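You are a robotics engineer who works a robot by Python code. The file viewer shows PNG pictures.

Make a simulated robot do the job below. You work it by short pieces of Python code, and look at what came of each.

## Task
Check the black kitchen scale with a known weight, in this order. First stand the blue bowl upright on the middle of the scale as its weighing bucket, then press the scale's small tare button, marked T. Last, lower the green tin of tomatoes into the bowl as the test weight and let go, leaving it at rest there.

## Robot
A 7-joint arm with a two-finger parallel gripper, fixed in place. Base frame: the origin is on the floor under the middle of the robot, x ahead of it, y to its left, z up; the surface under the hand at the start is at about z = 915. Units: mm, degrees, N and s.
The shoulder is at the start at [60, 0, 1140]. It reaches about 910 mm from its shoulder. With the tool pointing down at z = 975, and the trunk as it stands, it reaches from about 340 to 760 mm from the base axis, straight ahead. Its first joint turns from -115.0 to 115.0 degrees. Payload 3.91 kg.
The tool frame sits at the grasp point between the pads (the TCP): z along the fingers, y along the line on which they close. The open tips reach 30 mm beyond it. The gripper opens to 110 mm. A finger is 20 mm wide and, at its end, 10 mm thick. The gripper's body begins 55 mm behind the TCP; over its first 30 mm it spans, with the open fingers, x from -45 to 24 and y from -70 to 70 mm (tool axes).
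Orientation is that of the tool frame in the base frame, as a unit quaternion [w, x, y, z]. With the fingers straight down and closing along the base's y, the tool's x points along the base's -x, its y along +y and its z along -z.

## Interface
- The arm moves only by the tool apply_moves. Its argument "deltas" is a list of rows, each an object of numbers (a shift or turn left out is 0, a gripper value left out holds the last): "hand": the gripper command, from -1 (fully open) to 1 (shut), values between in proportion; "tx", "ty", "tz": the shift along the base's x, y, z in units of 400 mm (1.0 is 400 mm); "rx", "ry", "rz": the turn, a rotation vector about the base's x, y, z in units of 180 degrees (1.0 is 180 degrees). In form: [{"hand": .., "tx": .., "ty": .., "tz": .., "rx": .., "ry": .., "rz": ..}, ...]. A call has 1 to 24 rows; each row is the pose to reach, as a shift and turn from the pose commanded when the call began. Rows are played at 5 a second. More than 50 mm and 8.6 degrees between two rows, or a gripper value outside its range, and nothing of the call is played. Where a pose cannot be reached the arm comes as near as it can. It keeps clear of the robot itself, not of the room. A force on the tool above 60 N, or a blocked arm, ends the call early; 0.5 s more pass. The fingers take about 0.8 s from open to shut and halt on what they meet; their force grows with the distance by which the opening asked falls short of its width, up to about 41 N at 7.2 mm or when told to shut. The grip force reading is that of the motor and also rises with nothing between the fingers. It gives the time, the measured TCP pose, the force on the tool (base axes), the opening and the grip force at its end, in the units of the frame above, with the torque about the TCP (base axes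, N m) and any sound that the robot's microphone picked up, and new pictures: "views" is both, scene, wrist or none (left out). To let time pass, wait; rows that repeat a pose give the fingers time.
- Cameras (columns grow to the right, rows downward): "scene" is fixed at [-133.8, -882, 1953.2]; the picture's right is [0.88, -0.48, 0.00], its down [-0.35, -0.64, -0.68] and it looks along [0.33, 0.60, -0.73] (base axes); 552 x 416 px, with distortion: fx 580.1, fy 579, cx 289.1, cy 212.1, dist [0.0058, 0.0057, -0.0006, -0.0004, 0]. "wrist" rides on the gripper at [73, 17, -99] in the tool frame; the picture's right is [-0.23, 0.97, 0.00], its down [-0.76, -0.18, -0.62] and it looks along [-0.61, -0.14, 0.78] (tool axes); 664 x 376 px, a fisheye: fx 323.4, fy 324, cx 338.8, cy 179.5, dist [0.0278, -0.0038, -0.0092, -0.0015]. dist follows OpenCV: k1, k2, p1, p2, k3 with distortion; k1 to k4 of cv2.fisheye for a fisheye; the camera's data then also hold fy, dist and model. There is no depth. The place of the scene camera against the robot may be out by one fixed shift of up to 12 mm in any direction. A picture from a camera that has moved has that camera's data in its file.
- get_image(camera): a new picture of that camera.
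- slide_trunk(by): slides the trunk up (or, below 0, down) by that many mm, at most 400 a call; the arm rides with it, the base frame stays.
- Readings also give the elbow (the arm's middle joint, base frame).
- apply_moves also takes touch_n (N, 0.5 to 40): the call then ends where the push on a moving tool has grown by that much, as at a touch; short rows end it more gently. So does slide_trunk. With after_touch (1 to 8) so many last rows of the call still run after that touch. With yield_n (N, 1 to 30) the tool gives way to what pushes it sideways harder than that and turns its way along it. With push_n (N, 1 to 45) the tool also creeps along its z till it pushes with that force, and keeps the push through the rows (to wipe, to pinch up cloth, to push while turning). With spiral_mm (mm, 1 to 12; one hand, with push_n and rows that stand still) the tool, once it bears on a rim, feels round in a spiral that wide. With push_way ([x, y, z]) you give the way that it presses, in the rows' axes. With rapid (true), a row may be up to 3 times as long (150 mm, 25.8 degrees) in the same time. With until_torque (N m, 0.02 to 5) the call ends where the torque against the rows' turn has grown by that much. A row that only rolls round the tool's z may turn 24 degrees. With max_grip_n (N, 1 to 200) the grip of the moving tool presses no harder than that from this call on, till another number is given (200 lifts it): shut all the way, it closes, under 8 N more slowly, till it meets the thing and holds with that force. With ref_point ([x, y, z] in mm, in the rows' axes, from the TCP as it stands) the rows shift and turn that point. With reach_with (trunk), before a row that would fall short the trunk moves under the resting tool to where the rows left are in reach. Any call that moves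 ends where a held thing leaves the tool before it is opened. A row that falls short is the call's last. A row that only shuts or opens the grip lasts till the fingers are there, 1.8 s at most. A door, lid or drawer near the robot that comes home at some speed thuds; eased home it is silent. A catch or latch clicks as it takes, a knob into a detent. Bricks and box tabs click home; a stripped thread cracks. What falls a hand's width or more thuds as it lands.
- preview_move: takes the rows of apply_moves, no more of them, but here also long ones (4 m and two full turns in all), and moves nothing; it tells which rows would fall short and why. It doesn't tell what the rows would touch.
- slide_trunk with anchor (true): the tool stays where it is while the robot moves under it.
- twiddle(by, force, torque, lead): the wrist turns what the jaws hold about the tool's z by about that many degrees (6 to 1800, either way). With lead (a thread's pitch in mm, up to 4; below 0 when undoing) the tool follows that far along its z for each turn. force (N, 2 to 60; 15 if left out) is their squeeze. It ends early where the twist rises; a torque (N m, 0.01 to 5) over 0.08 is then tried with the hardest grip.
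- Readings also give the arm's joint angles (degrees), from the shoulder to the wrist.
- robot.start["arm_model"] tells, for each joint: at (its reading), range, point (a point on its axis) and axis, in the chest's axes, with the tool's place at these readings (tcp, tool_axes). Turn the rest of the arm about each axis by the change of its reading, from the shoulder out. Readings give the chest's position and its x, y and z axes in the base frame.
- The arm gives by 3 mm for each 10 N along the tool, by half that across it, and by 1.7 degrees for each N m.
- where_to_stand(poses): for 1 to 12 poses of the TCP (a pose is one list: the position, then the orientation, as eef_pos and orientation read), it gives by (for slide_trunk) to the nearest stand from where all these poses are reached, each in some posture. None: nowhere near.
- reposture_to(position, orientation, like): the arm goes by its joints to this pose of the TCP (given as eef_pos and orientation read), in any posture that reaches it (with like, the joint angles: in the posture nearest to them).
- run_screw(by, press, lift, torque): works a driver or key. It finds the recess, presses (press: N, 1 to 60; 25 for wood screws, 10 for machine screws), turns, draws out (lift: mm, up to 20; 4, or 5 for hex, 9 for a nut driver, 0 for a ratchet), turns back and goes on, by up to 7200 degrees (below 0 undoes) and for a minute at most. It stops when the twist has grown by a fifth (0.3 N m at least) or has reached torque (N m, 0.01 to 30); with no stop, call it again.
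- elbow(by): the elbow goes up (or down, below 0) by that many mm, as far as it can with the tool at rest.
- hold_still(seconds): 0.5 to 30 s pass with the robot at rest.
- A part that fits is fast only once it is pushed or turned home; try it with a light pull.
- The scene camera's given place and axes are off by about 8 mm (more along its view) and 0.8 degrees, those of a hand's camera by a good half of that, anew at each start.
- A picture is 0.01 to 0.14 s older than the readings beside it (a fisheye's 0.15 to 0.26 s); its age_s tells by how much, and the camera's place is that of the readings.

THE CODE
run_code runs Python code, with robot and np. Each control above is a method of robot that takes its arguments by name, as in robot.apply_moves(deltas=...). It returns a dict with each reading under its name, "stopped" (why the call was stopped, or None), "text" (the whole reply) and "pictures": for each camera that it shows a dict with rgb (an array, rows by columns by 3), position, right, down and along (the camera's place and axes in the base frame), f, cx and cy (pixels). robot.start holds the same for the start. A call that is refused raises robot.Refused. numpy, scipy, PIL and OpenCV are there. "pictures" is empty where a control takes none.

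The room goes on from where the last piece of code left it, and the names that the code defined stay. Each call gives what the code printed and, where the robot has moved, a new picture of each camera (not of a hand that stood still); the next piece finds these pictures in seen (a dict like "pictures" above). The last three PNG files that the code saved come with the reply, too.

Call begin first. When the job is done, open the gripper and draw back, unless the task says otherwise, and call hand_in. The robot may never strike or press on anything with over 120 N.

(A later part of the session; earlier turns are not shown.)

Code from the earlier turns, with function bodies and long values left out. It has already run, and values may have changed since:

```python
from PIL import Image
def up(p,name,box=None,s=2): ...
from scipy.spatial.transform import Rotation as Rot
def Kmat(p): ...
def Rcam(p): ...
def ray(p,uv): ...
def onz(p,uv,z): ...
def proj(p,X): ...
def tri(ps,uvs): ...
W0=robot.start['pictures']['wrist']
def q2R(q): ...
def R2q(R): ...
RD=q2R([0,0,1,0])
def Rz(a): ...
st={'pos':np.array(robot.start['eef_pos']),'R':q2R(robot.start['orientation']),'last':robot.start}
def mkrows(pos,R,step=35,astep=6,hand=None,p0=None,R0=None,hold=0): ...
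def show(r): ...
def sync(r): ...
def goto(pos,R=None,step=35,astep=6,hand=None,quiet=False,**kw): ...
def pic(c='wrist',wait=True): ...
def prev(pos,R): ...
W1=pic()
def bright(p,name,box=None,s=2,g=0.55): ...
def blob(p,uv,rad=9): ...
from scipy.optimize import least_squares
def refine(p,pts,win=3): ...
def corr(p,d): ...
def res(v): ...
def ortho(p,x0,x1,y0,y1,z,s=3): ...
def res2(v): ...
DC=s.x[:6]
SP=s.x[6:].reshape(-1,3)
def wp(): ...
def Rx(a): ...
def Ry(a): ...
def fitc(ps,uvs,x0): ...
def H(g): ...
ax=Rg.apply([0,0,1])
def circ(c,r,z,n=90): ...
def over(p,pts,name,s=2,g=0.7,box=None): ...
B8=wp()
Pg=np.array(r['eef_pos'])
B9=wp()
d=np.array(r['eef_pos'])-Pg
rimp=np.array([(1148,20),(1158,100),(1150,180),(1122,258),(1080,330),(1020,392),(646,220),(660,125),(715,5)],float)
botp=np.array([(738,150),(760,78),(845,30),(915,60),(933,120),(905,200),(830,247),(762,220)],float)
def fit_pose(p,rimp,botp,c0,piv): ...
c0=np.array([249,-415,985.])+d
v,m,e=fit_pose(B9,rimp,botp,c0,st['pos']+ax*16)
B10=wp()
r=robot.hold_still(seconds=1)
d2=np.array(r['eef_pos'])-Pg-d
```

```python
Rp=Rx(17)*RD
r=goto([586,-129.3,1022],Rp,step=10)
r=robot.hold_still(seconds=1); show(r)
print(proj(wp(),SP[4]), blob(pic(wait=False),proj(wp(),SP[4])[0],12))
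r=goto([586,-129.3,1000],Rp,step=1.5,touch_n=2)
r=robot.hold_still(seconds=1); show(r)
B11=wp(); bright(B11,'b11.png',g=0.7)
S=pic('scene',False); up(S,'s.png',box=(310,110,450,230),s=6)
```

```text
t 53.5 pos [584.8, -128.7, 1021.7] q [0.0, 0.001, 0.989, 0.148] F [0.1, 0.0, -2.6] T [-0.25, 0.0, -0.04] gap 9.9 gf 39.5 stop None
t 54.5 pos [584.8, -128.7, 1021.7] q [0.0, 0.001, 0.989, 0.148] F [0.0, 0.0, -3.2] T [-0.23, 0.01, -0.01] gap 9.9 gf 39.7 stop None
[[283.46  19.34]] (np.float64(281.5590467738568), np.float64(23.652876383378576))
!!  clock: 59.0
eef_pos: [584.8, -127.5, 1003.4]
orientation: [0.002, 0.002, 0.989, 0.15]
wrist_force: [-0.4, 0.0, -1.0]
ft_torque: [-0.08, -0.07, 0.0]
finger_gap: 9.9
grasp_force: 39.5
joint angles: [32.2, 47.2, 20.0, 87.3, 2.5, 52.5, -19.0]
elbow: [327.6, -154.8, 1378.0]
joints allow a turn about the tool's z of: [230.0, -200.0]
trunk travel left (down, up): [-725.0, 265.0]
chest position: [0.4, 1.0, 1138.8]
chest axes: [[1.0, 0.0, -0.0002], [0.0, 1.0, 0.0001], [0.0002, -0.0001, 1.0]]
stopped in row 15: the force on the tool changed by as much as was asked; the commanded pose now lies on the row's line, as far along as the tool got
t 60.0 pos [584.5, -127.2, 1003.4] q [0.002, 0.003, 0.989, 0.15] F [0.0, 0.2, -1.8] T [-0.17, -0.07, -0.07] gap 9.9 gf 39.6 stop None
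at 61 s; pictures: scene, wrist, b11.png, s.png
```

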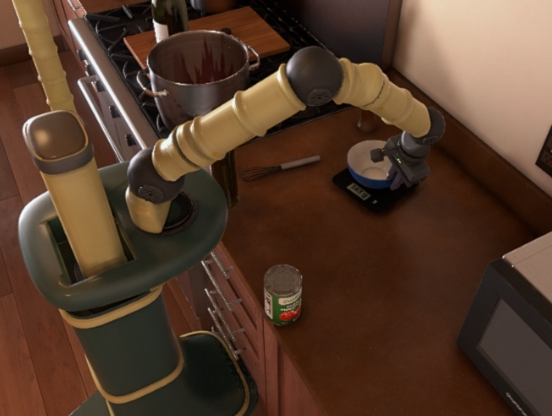

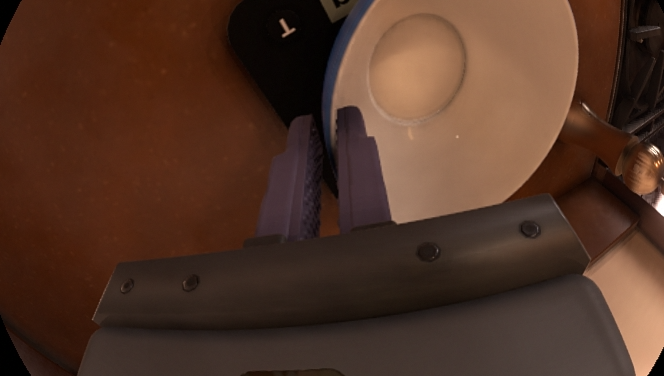

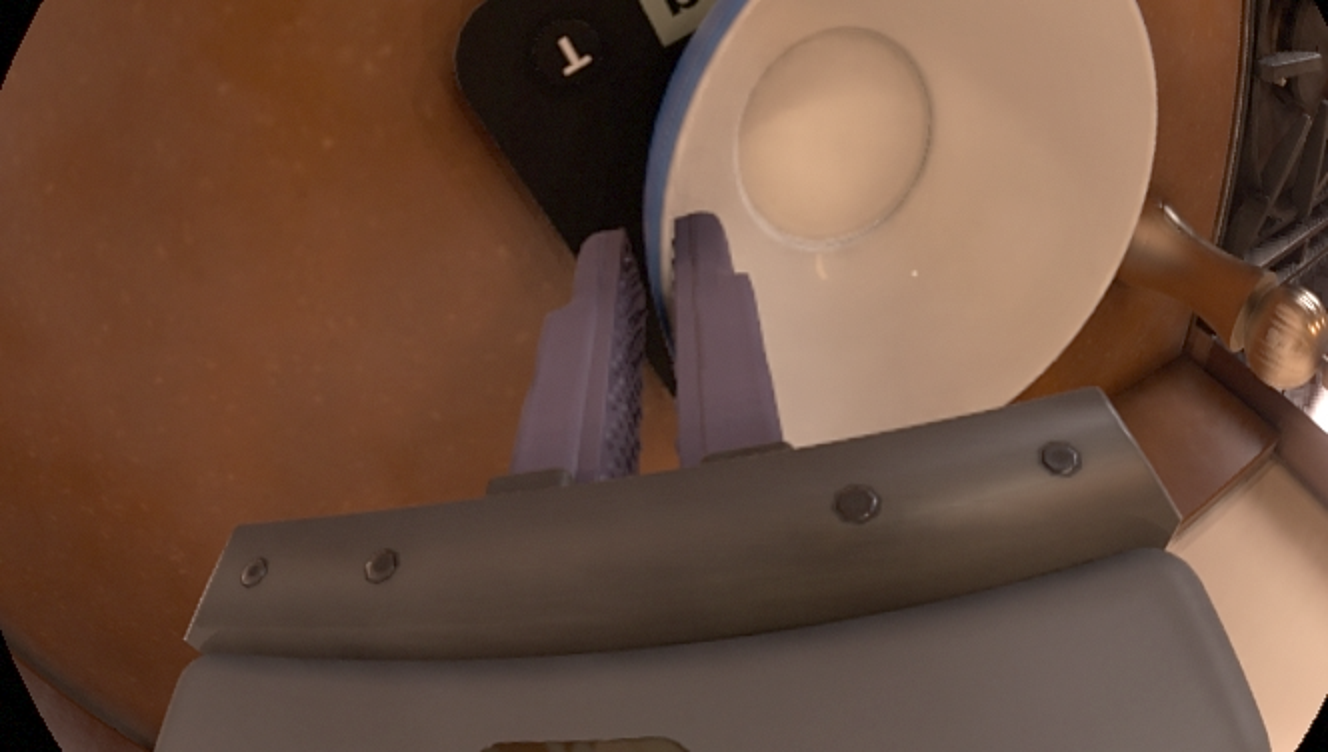

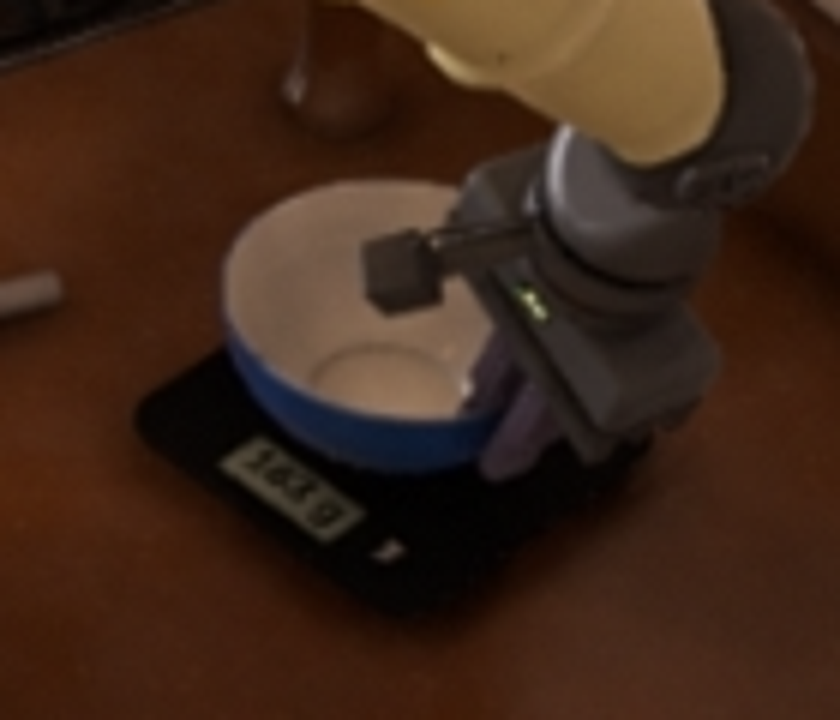

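```python
r=goto(st['pos']+[0,0,-0.6],step=1)
show(robot.hold_still(seconds=0.7))
r=robot.apply_moves(deltas=[{'hand':H(g)} for g in (4,8,12,16,22,30,38,40,40)]); show(r)
axp=st['R'].apply([0,0,1])
r=goto(st['pos']-axp*70,step=12)
r=goto([520,-90,1110],RD,step=25)
C1=wp(); over(C1,[circ((586.3,-54.7),74,1002),circ((586.3,-54.7),33,946)],'c1.png')
S=pic('scene',False); up(S,'s.png',box=(310,110,450,230),s=6)
```

```text
t 60.9 pos [584.6, -127.3, 1003.4] q [0.002, 0.003, 0.989, 0.15] F [0.6, -1.1, -2.1] T [-0.14, -0.01, 0.01] gap 9.9 gf 39.5 stop None
t 61.6 pos [584.7, -127.3, 1003.5] q [0.001, 0.002, 0.989, 0.15] F [0.5, -0.7, -1.8] T [-0.14, -0.05, 0.02] gap 9.9 gf 39.0 stop None
t 64.8 pos [585.6, -127.9, 1003.2] q [0.002, 0.002, 0.989, 0.15] F [0.2, 0.7, 0.6] T [-0.01, 0.01, 0.03] gap 39.8 gf 0.0 stop None
t 66.5 pos [585.0, -149.8, 1070.1] q [0.002, 0.002, 0.989, 0.15] F [-0.1, 0.1, -0.5] T [-0.02, -0.01, 0.01] gap 39.8 gf 0.0 stop None
t 67.7 pos [521.4, -91.1, 1108.8] q [0.002, -0.002, 1.0, -0.002] F [-0.3, -0.4, 0.6] T [0.01, 0.02, -0.03] gap 39.8 gf 0.1 stop None
at 68 s; pictures: scene, wrist, c1.png, s.png
```

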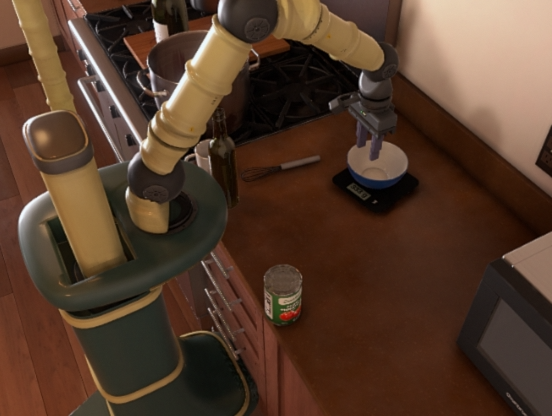

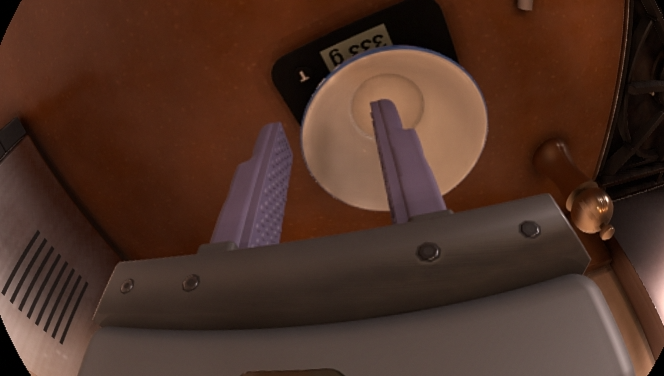

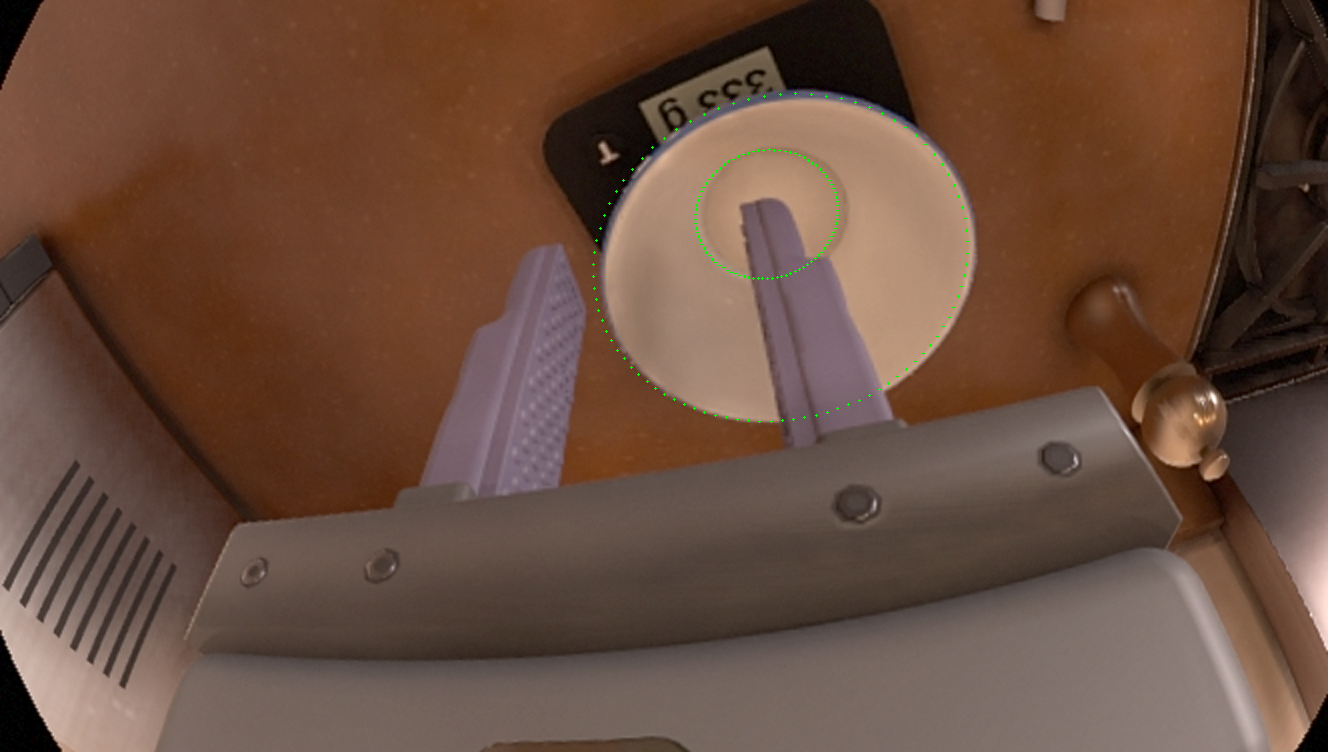

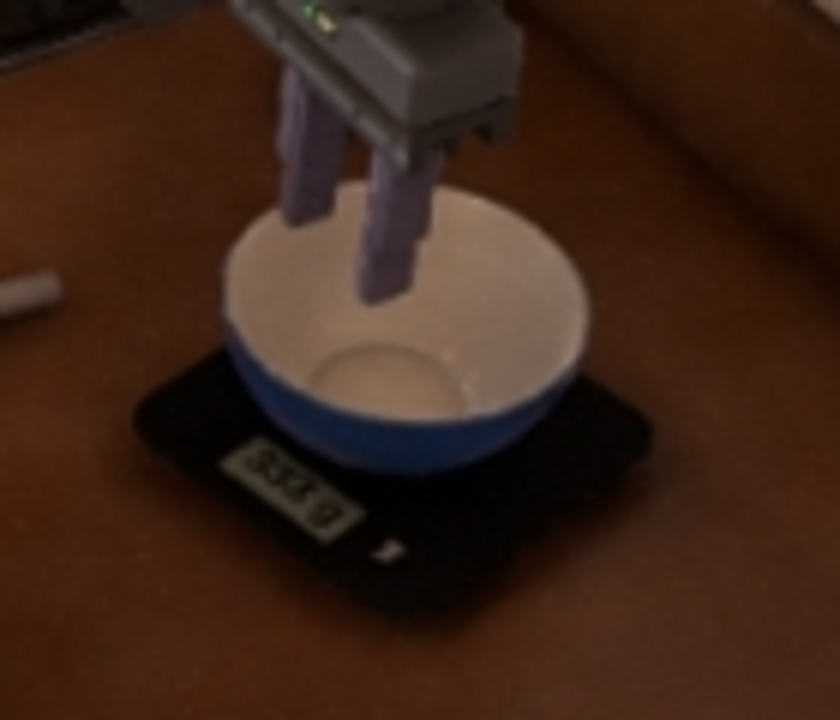

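```python
Rb=Rz(56)*Ry(-25)*RD
out=np.array([-0.56,-0.828,0])
Tb=np.array([541,-119.2,937.])
edge=np.array([10,0,30.])
def tcp_for(e): return e-Rb.apply(edge)
print(tcp_for(Tb))
prev(tcp_for(Tb),Rb)
r=goto([490,-170,1090],Rb,hand=1.0,step=25); print(r['joint angles'],r['elbow'])
r=goto(tcp_for(Tb+out*22+[0,0,35]),Rb,step=20); print(r['joint angles'],r['elbow'])
D1=wp(); r=robot.hold_still(seconds=0.5); show(r)
def tipX(r):
    return np.array(r['eef_pos'])+q2R(r['orientation']).apply([[10,y,30] for y in np.linspace(-10,10,9)])
over(D1,[circ(Tb,8.5,937,30),[Tb],tipX(r),circ((586.5,-52),74,1002)],'d1.png',g=0.55)
```

```text
[ 538.98 -122.2   968.42]
every row is in reach
t 70.8 pos [489.9, -171.4, 1090.5] q [0.192, -0.46, 0.862, 0.099] F [-0.6, 0.7, -0.1] T [-0.01, 0.02, -0.02] gap 0.2 gf 31.6 stop None
[63.7, 32.3, 42.7, 109.1, 5.0, 42.2, -86.2] [184.0, -196.8, 1449.4]
t 72.2 pos [524.5, -141.6, 1003.6] q [0.191, -0.459, 0.862, 0.099] F [-0.5, 0.0, -0.3] T [0.0, -0.01, -0.02] gap 0.2 gf 31.5 stop None
[53.2, 42.6, 37.0, 109.4, 0.8, 29.9, -82.0] [244.9, -214.8, 1405.4]
t 73.2 pos [524.5, -141.7, 1003.4] q [0.191, -0.459, 0.862, 0.099] F [1.1, -0.1, -1.0] T [0.0, -0.02, 0.02] gap 0.2 gf 32.1 stop None
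at 73 s; pictures: scene, wrist, d1.png
```

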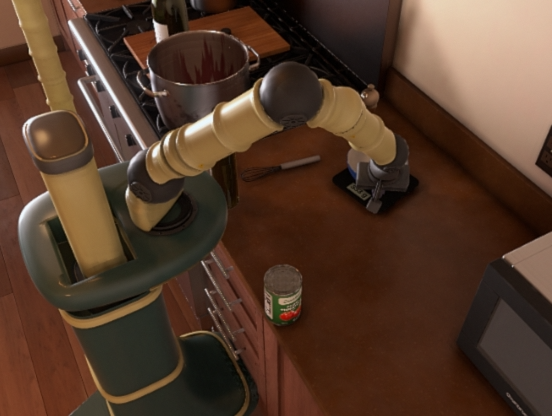

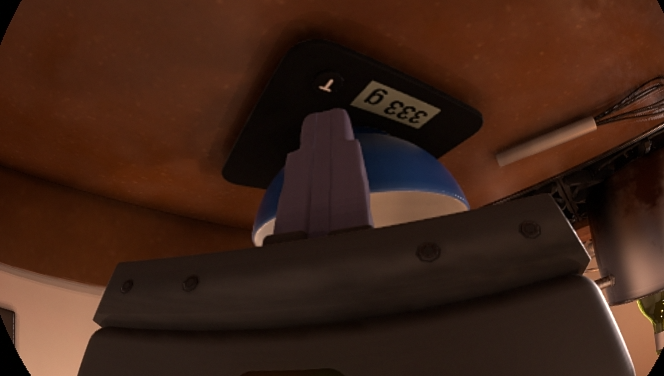

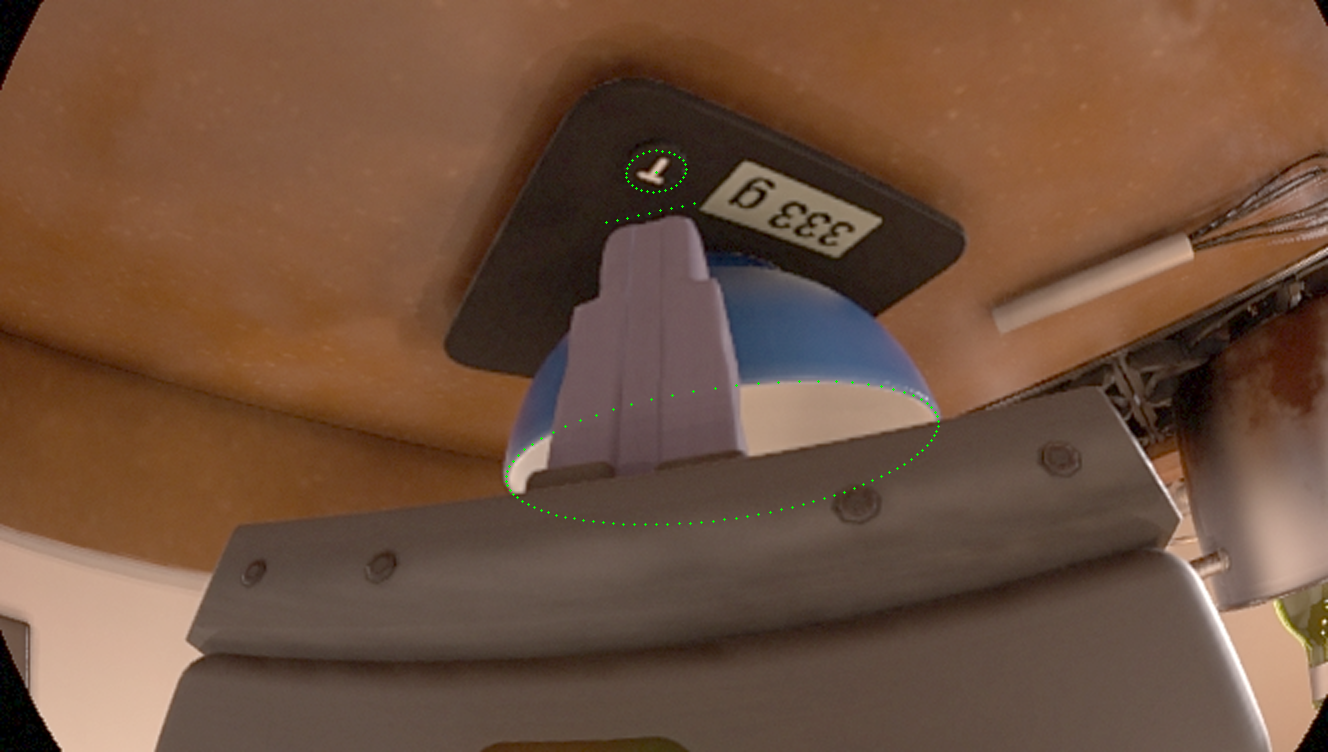

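```python
tgt=tcp_for(Tb+out*2+[0,0,8])
r=goto(tgt,Rb,step=6,touch_n=2)
r=robot.hold_still(seconds=0.5); show(r); print(tgt, tipX(r)[4])
D2=wp()
over(D2,[circ(Tb,8.5,937,30),[Tb],tipX(r),circ((586.5,-52),74,1002)],'d2.png',g=0.5,s=5,box=(230,30,480,230))
```

```text
t 74.9 pos [537.1, -125.2, 976.4] q [0.191, -0.459, 0.862, 0.099] F [0.2, 0.1, -1.5] T [0.02, 0.01, 0.02] gap 0.2 gf 31.6 stop None
t 75.4 pos [537.1, -125.3, 976.7] q [0.191, -0.459, 0.862, 0.098] F [0.2, 0.4, 0.1] T [-0.03, 0.0, 0.0] gap 0.2 gf 31.7 stop None
[ 537.86 -123.85  976.42] [ 539.23 -122.51  945.27]
at 76 s; pictures: scene, wrist, d2.png
```

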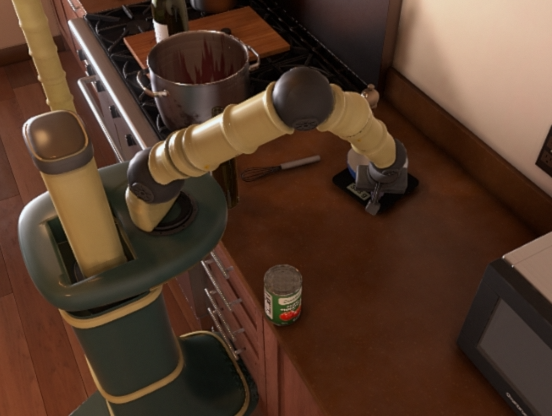

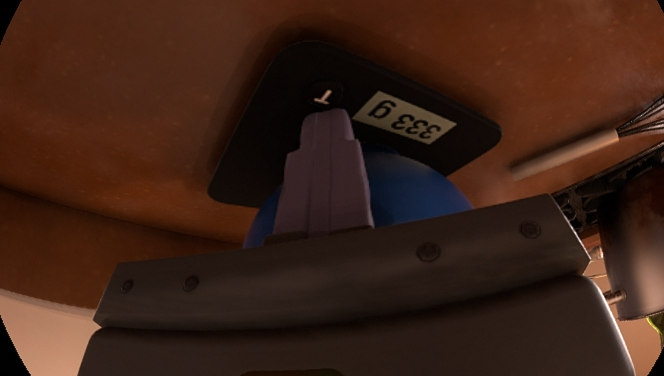

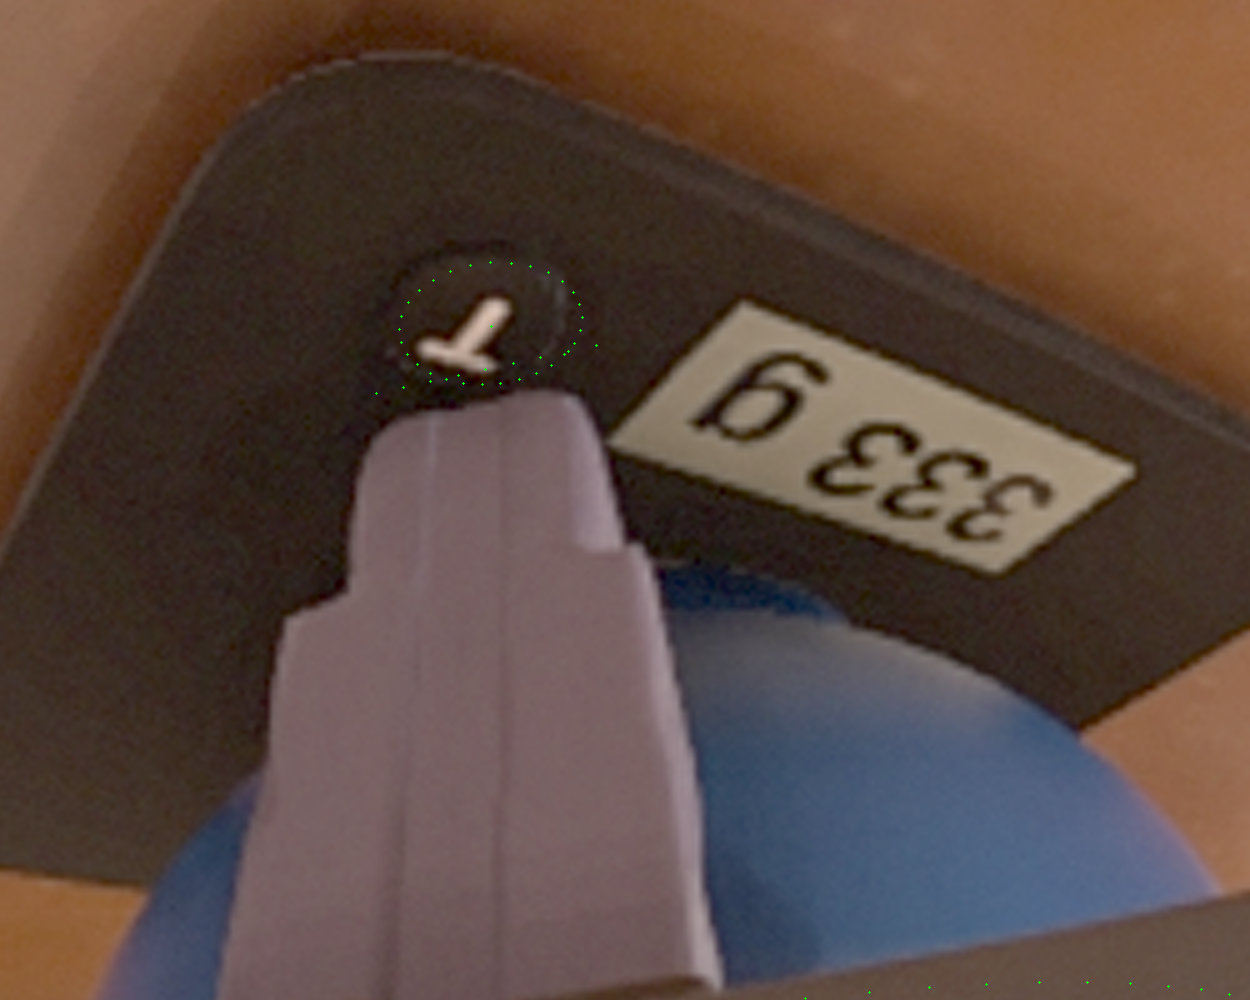

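```python
rows=[{'tz':-i/400} for i in range(1,15)]+[{'tz':1/400},{'tz':3/400}]
r=robot.apply_moves(deltas=rows,touch_n=4,after_touch=2); print(r['text']); sync(r)
r=robot.hold_still(seconds=1.5); print(r['text'])
D3=wp(); bright(D3,'d3.png',box=(230,30,480,230),s=4)
```

```text
clock: 79.9
eef_pos: [538.0, -124.5, 967.1]
orientation: [0.191, -0.459, 0.862, 0.099]
wrist_force: [-0.8, 0.5, 1.0]
ft_torque: [0.03, -0.01, 0.02]
finger_gap: 0.2
grasp_force: 32.0
joint angles: [49.1, 46.9, 34.8, 109.2, -0.4, 24.9, -80.5]
elbow: [276.4, -215.4, 1385.3]
joints allow a turn about the tool's z of: [310.0, -150.0]
a touch in row 15; it went on from row 16
trunk travel left (down, up): [-725.0, 265.0]
chest position: [0.3, 1.1, 1138.7]
chest axes: [[1.0, 0.0, -0.0001], [0.0, 1.0, 0.0], [0.0001, 0.0, 1.0]]
heard: click
clock: 81.4
eef_pos: [538.1, -124.5, 967.1]
orientation: [0.191, -0.459, 0.862, 0.099]
wrist_force: [1.0, 0.2, 0.8]
mean force: [-0.01, 0.37, 0.55]
ft_torque: [0.06, 0.04, -0.04]
finger_gap: 0.2
grasp_force: 31.9
joint angles: [49.1, 46.9, 34.7, 109.2, -0.4, 24.9, -80.4]
elbow: [276.4, -215.4, 1385.3]
trunk travel left (down, up): [-725.0, 265.0]
chest position: [0.3, 1.1, 1138.8]
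chest axes: [[1.0, 0.0, -0.0001], [0.0, 1.0, 0.0], [0.0001, 0.0, 1.0]]
at 82 s; pictures: scene, wrist, d3.png
```

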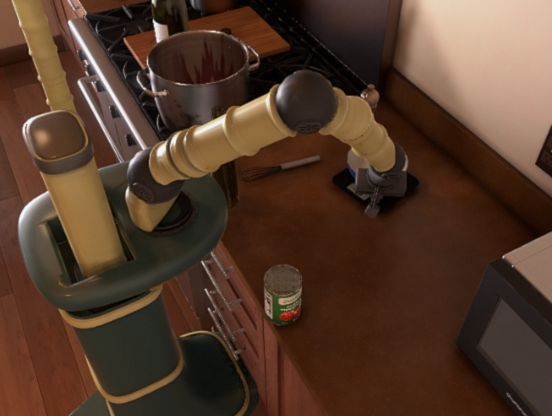

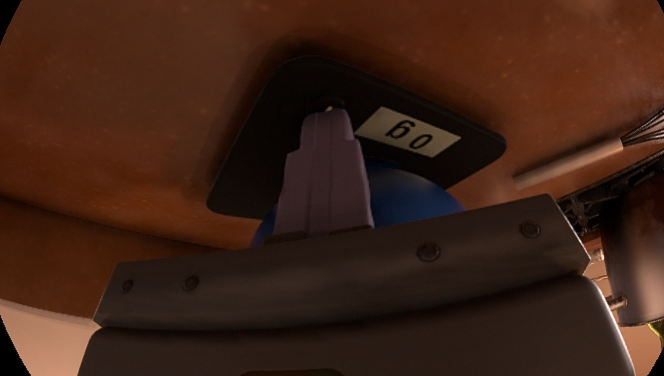

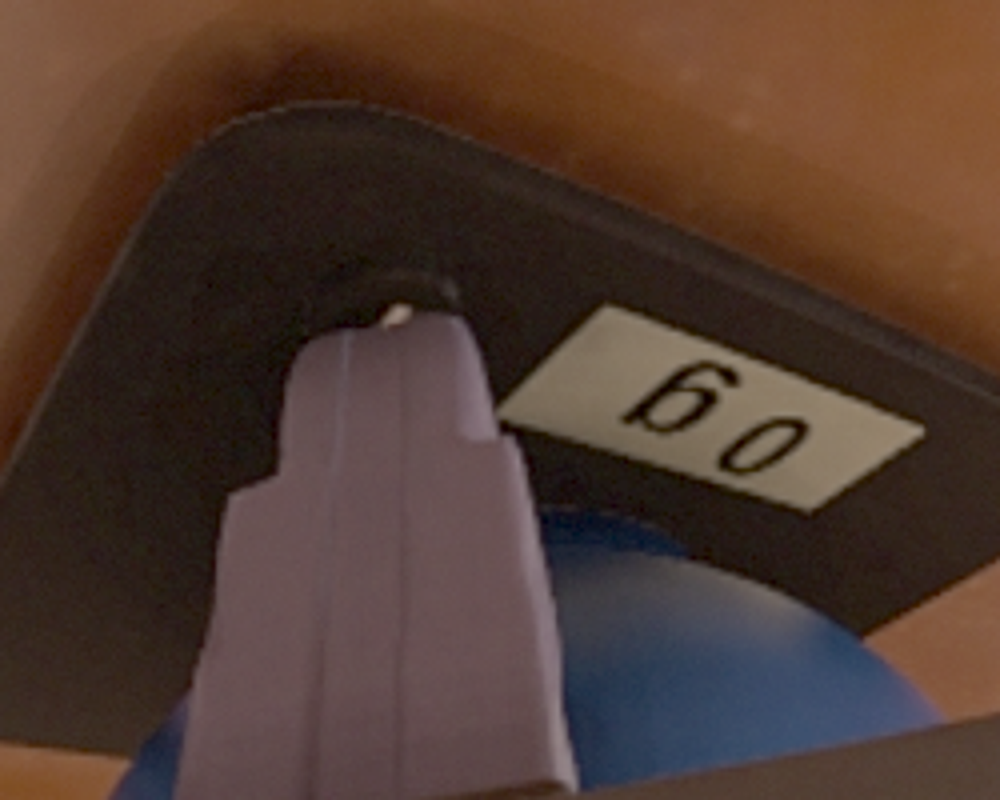

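```python
r=goto(st['pos']+[0,0,10]+out*4,Rb,step=5)
r=goto(st['pos']+[0,0,40]+out*30,Rb,step=15)
D4=wp(); bright(D4,'d4.png')
r=goto([490,-160,1110],Rb,step=25)
r=goto([530,-75,1130],RD,hand=-1.0,step=25)
C2=wp(); over(C2,[circ((586.5,-52),74,1002),circ((586.5,-52),33,946)],'c2.png',s=4,box=(230,0,530,230))
```

```text
t 83.0 pos [535.7, -127.1, 976.9] q [0.189, -0.459, 0.862, 0.101] F [0.5, 0.2, -0.6] T [-0.02, 0.02, 0.01] gap 0.2 gf 32.1 stop None
t 84.1 pos [518.8, -152.1, 1015.9] q [0.189, -0.458, 0.863, 0.102] F [-0.2, -0.3, 0.4] T [0.03, 0.03, -0.02] gap 0.2 gf 31.9 stop None
t 86.0 pos [488.4, -159.6, 1109.2] q [0.187, -0.459, 0.862, 0.101] F [0.7, -0.4, 0.1] T [-0.01, 0.01, 0.0] gap 0.2 gf 31.2 stop None
t 89.2 pos [528.9, -75.4, 1129.5] q [0.002, 0.001, 1.0, -0.002] F [0.1, -0.2, 0.3] T [-0.02, -0.04, 0.03] gap 109.9 gf 0.0 stop None
at 90 s; pictures: scene, wrist, d4.png, c2.png
```

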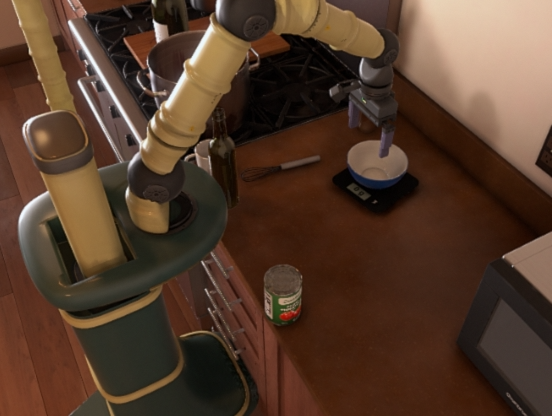

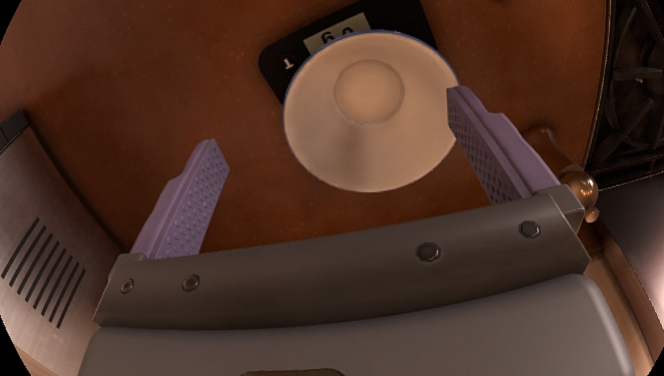

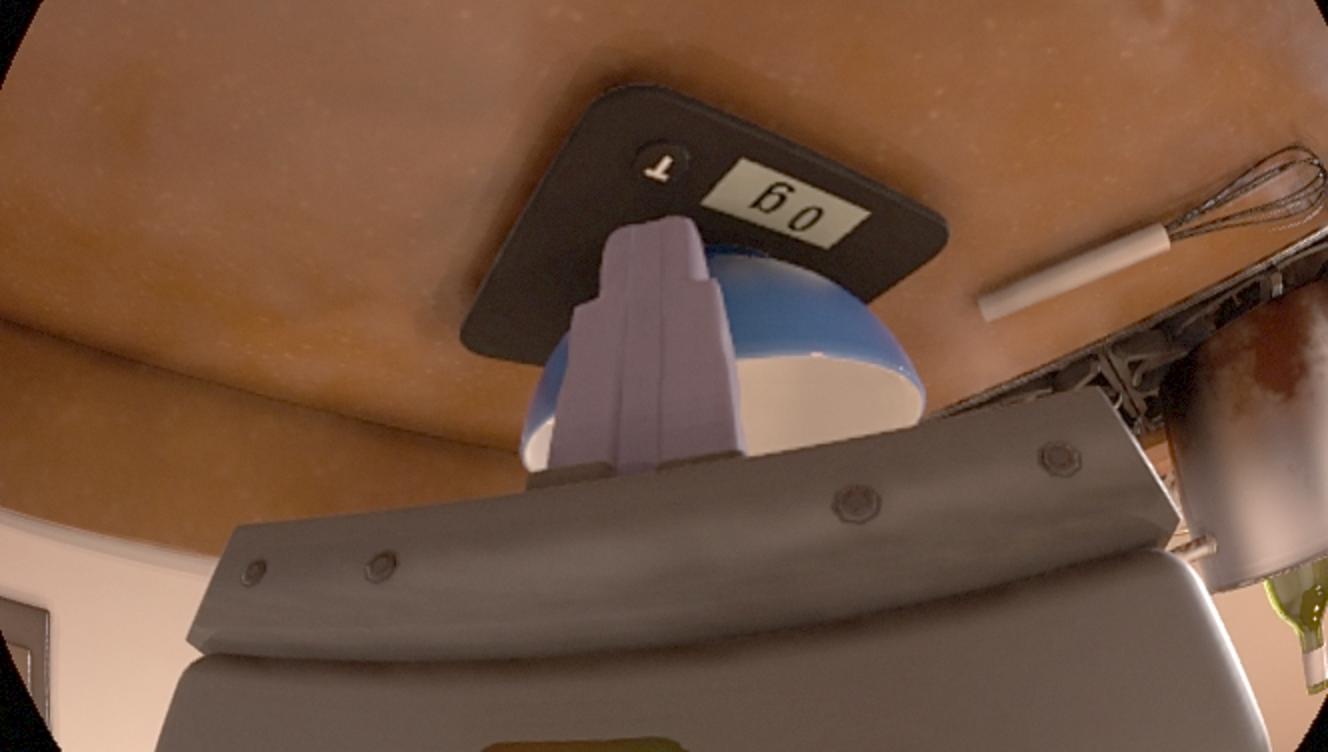

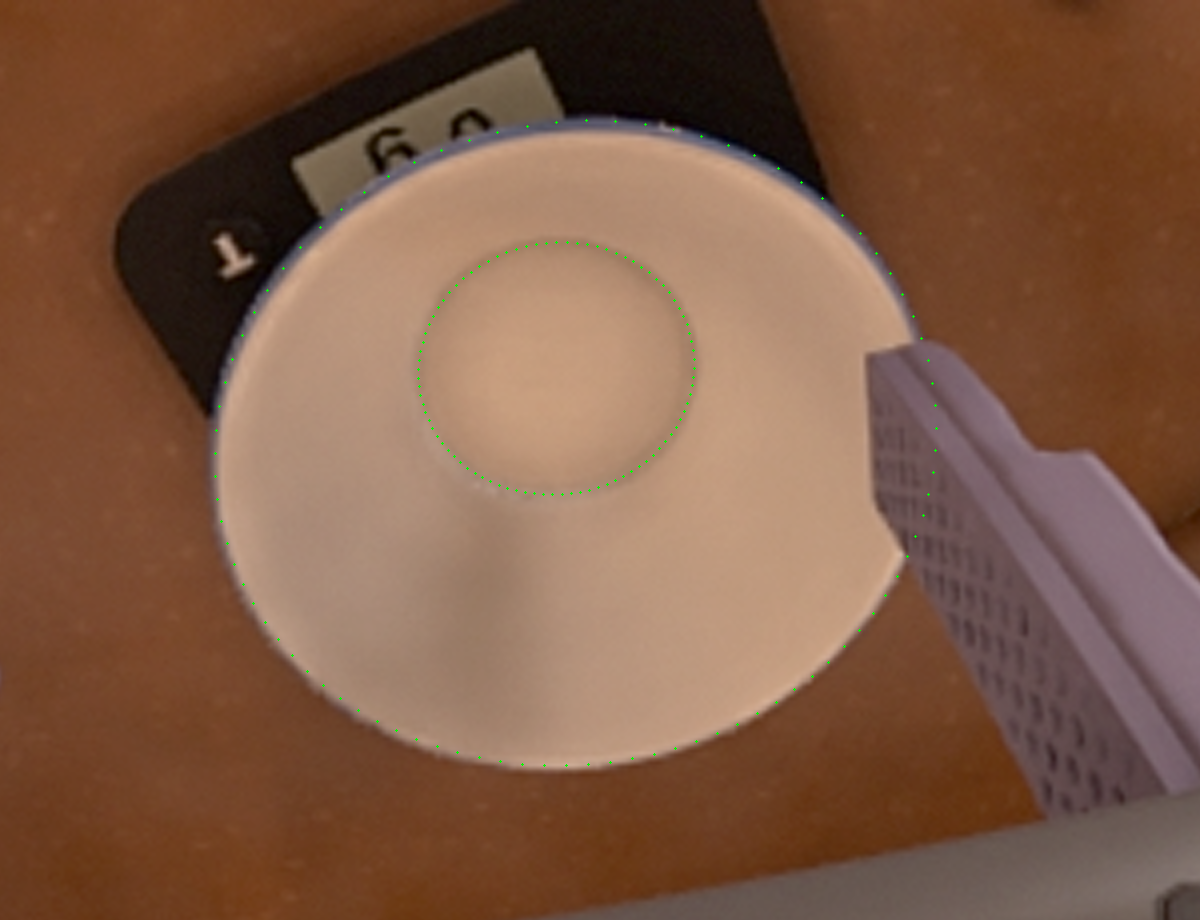

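```python
TC=np.array([200.8,-277.1])
prev([201,-277,1010],RD)
r=goto([330,-270,1140],RD,step=30)
r=goto([201,-277,1085],RD,step=20); print(r['joint angles'],r['elbow'])
E1=wp(); show(robot.hold_still(seconds=0.5)); over(E1,[circ(TC,37.1,1026),circ(TC,37.1,917)],'e1.png')
```

```text
every row is in reach
t 92.2 pos [328.6, -271.5, 1137.5] q [-0.002, 0.0, 1.0, 0.001] F [-0.3, -0.4, -0.3] T [-0.02, -0.01, 0.03] gap 109.9 gf 0.0 stop None
t 94.2 pos [201.5, -278.7, 1084.4] q [-0.002, 0.0, 1.0, 0.001] F [0.0, -0.3, 0.8] T [0.01, 0.05, 0.0] gap 109.9 gf 0.2 stop None
[63.7, 8.9, 0.8, 134.5, -0.4, 36.8, -62.6] [104.0, -87.7, 1517.7]
t 95.2 pos [201.5, -278.7, 1084.3] q [-0.003, 0.0, 1.0, 0.001] F [0.1, -0.7, 0.4] T [-0.01, 0.0, -0.04] gap 109.9 gf 0.1 stop None
at 95 s; pictures: scene, wrist, e1.png
```

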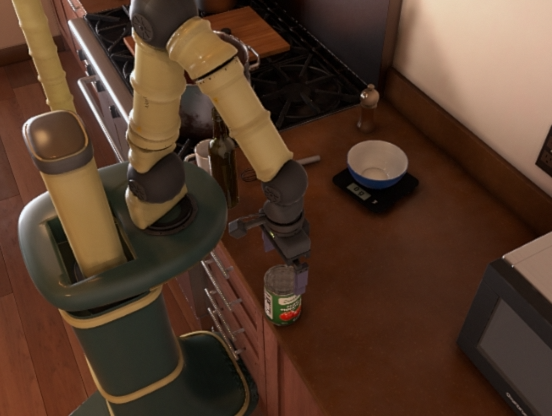

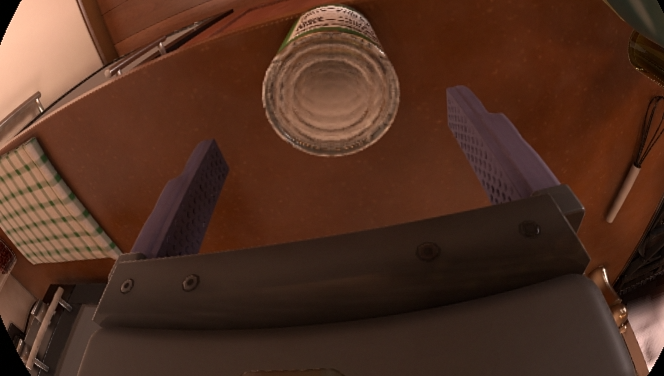

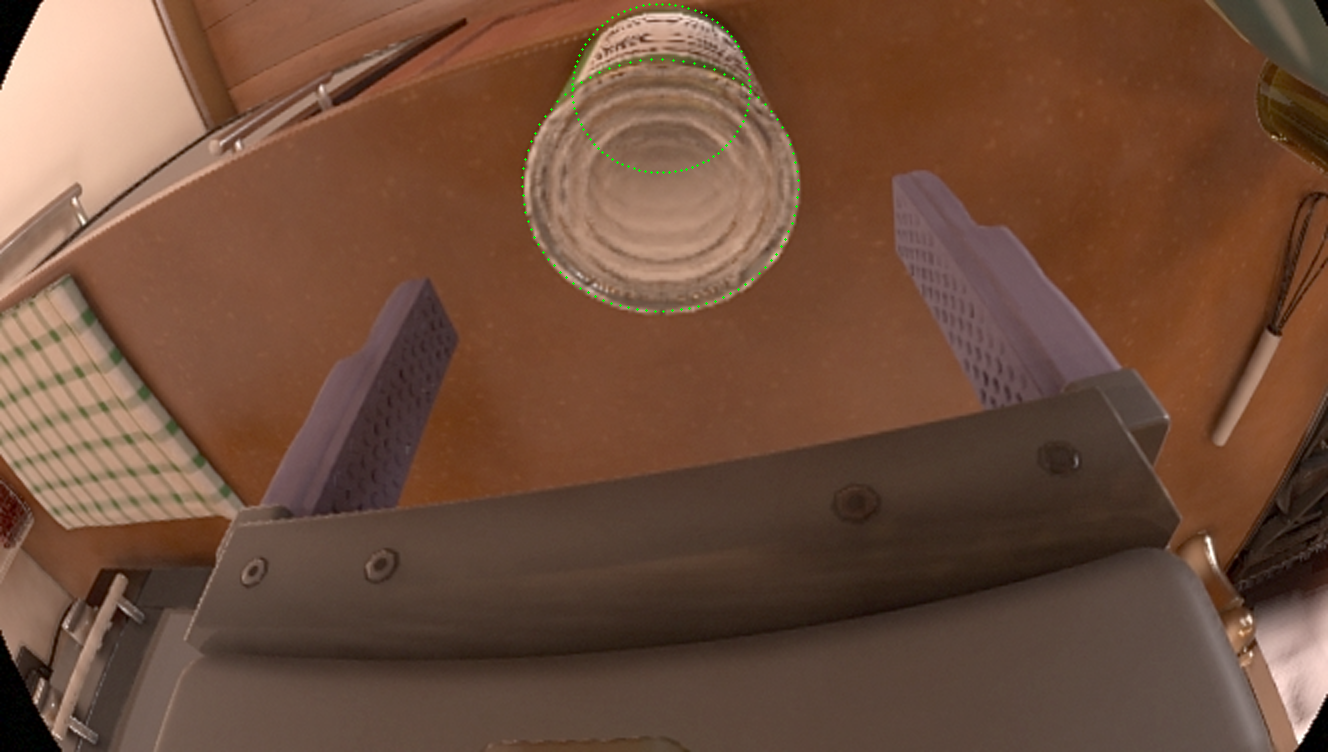

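```python
r=goto([201,-276.3,1008],RD,step=12,touch_n=3)
show(robot.hold_still(seconds=0.5))
E2=wp(); over(E2,[circ(TC,37.1,1026)],'e2.png')
r=robot.apply_moves(deltas=[{'hand':H(g)} for g in (100,90,83,78,74,70,65,55,40,40)]); show(r)
r=robot.hold_still(seconds=0.7); show(r)
E3=wp(); over(E3,[circ(TC,37.1,1026)],'e3.png')
```

```text
t 98.7 pos [201.5, -276.4, 1007.7] q [-0.003, 0.0, 1.0, 0.001] F [0.2, -0.4, -0.5] T [0.01, 0.02, 0.0] gap 109.9 gf 0.1 stop None
t 99.2 pos [201.7, -276.5, 1007.8] q [-0.003, 0.0, 1.0, 0.001] F [0.3, 0.0, -0.1] T [0.01, 0.0, 0.02] gap 109.9 gf 0.0 stop None
t 102.3 pos [201.7, -276.3, 1008.0] q [-0.003, 0.0, 1.0, 0.0] F [0.2, 0.3, 1.3] T [-0.01, 0.02, 0.02] gap 74.3 gf 40.1 stop None
t 103.0 pos [201.7, -276.3, 1008.0] q [-0.003, 0.0, 1.0, 0.0] F [0.5, -0.1, 0.6] T [-0.02, 0.03, 0.01] gap 74.3 gf 40.1 stop None
at 104 s; pictures: scene, wrist, e2.png, e3.png
```

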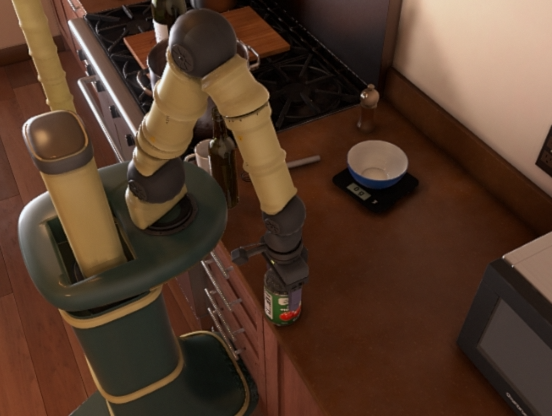

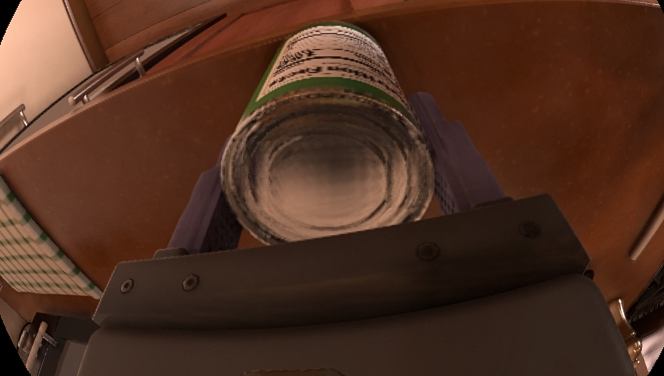

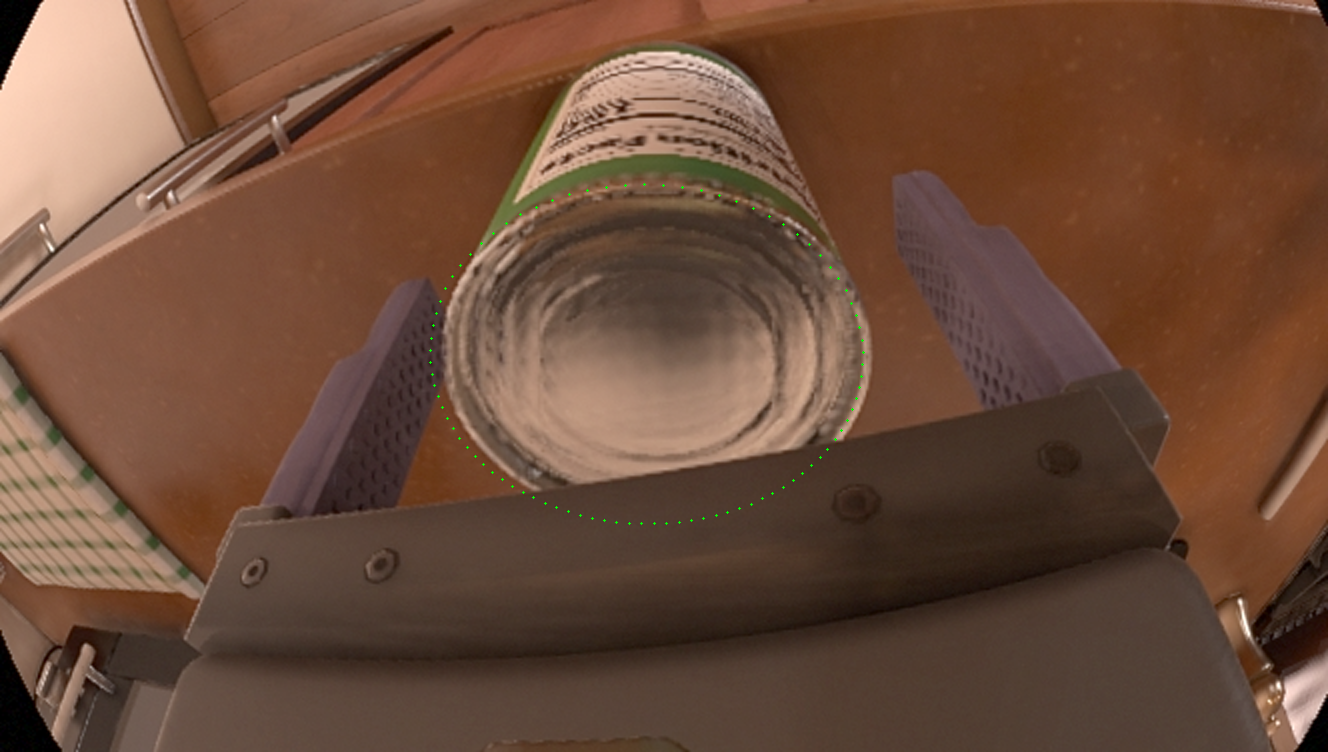

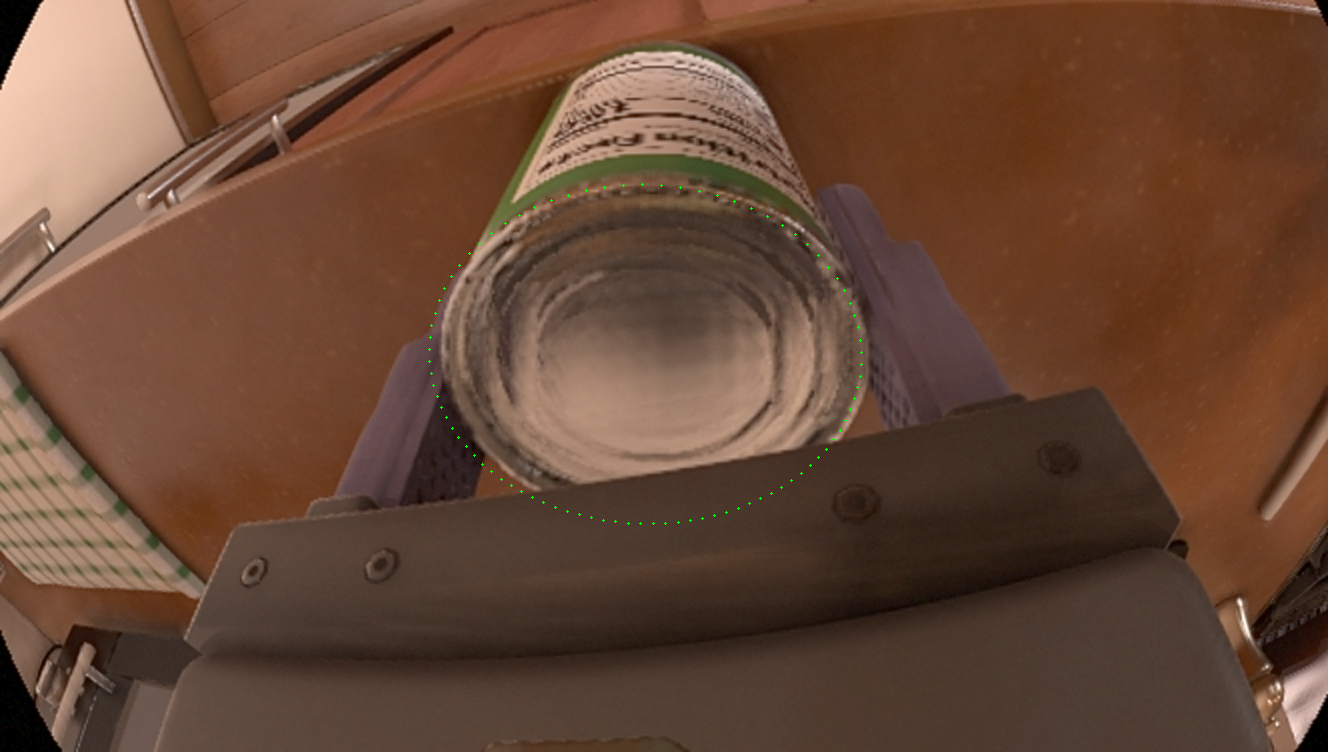

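```python
r=goto([201,-276.3,1040],RD,step=8)
r=robot.hold_still(seconds=1); print(r['text'].split('joint')[0])
r=goto([300,-260,1135],RD,step=18)
r=goto([587,-52,1135],RD,step=22); print(r['joint angles'],r['elbow'])
F1=wp(); r=robot.hold_still(seconds=0.5); show(r); P=np.array(r['eef_pos'])
over(F1,[circ((586.5,-52),74,1002),circ(P+[-0.9,0,0],37.1,P[2]+17),circ(P+[-0.9,0,0],37.1,P[2]-93)],'f1.png')
```

```text
t 104.8 pos [200.6, -277.9, 1040.3] q [-0.003, 0.0, 1.0, 0.0] F [-1.0, 0.2, -5.0] T [0.0, -0.03, -0.02] gap 74.3 gf 39.8 stop None
clock: 105.8
eef_pos: [200.6, -277.9, 1040.5]
orientation: [-0.003, 0.0, 1.0, 0.0]
wrist_force: [-0.4, -0.3, -5.2]
mean force: [-0.15, -0.11, -4.76]
ft_torque: [0.02, -0.04, 0.03]
finger_gap: 74.3
grasp_force: 40.4

t 107.9 pos [300.4, -260.7, 1135.6] q [-0.003, 0.0, 1.0, 0.0] F [0.1, 0.1, -5.0] T [0.02, -0.02, 0.0] gap 74.3 gf 40.5 stop None
t 111.8 pos [586.8, -53.4, 1135.4] q [-0.003, 0.0, 1.0, 0.0] F [0.2, -0.3, -4.9] T [-0.02, -0.02, 0.0] gap 74.3 gf 39.7 stop None
[15.7, 32.4, 15.4, 85.7, -9.2, 63.4, 1.5] [291.3, -55.3, 1448.7]
t 112.8 pos [587.0, -53.4, 1135.5] q [-0.003, 0.0, 1.0, 0.0] F [-0.5, 0.0, -4.2] T [0.03, 0.0, 0.0] gap 74.3 gf 40.5 stop None
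at 113 s; pictures: scene, wrist, f1.png
```

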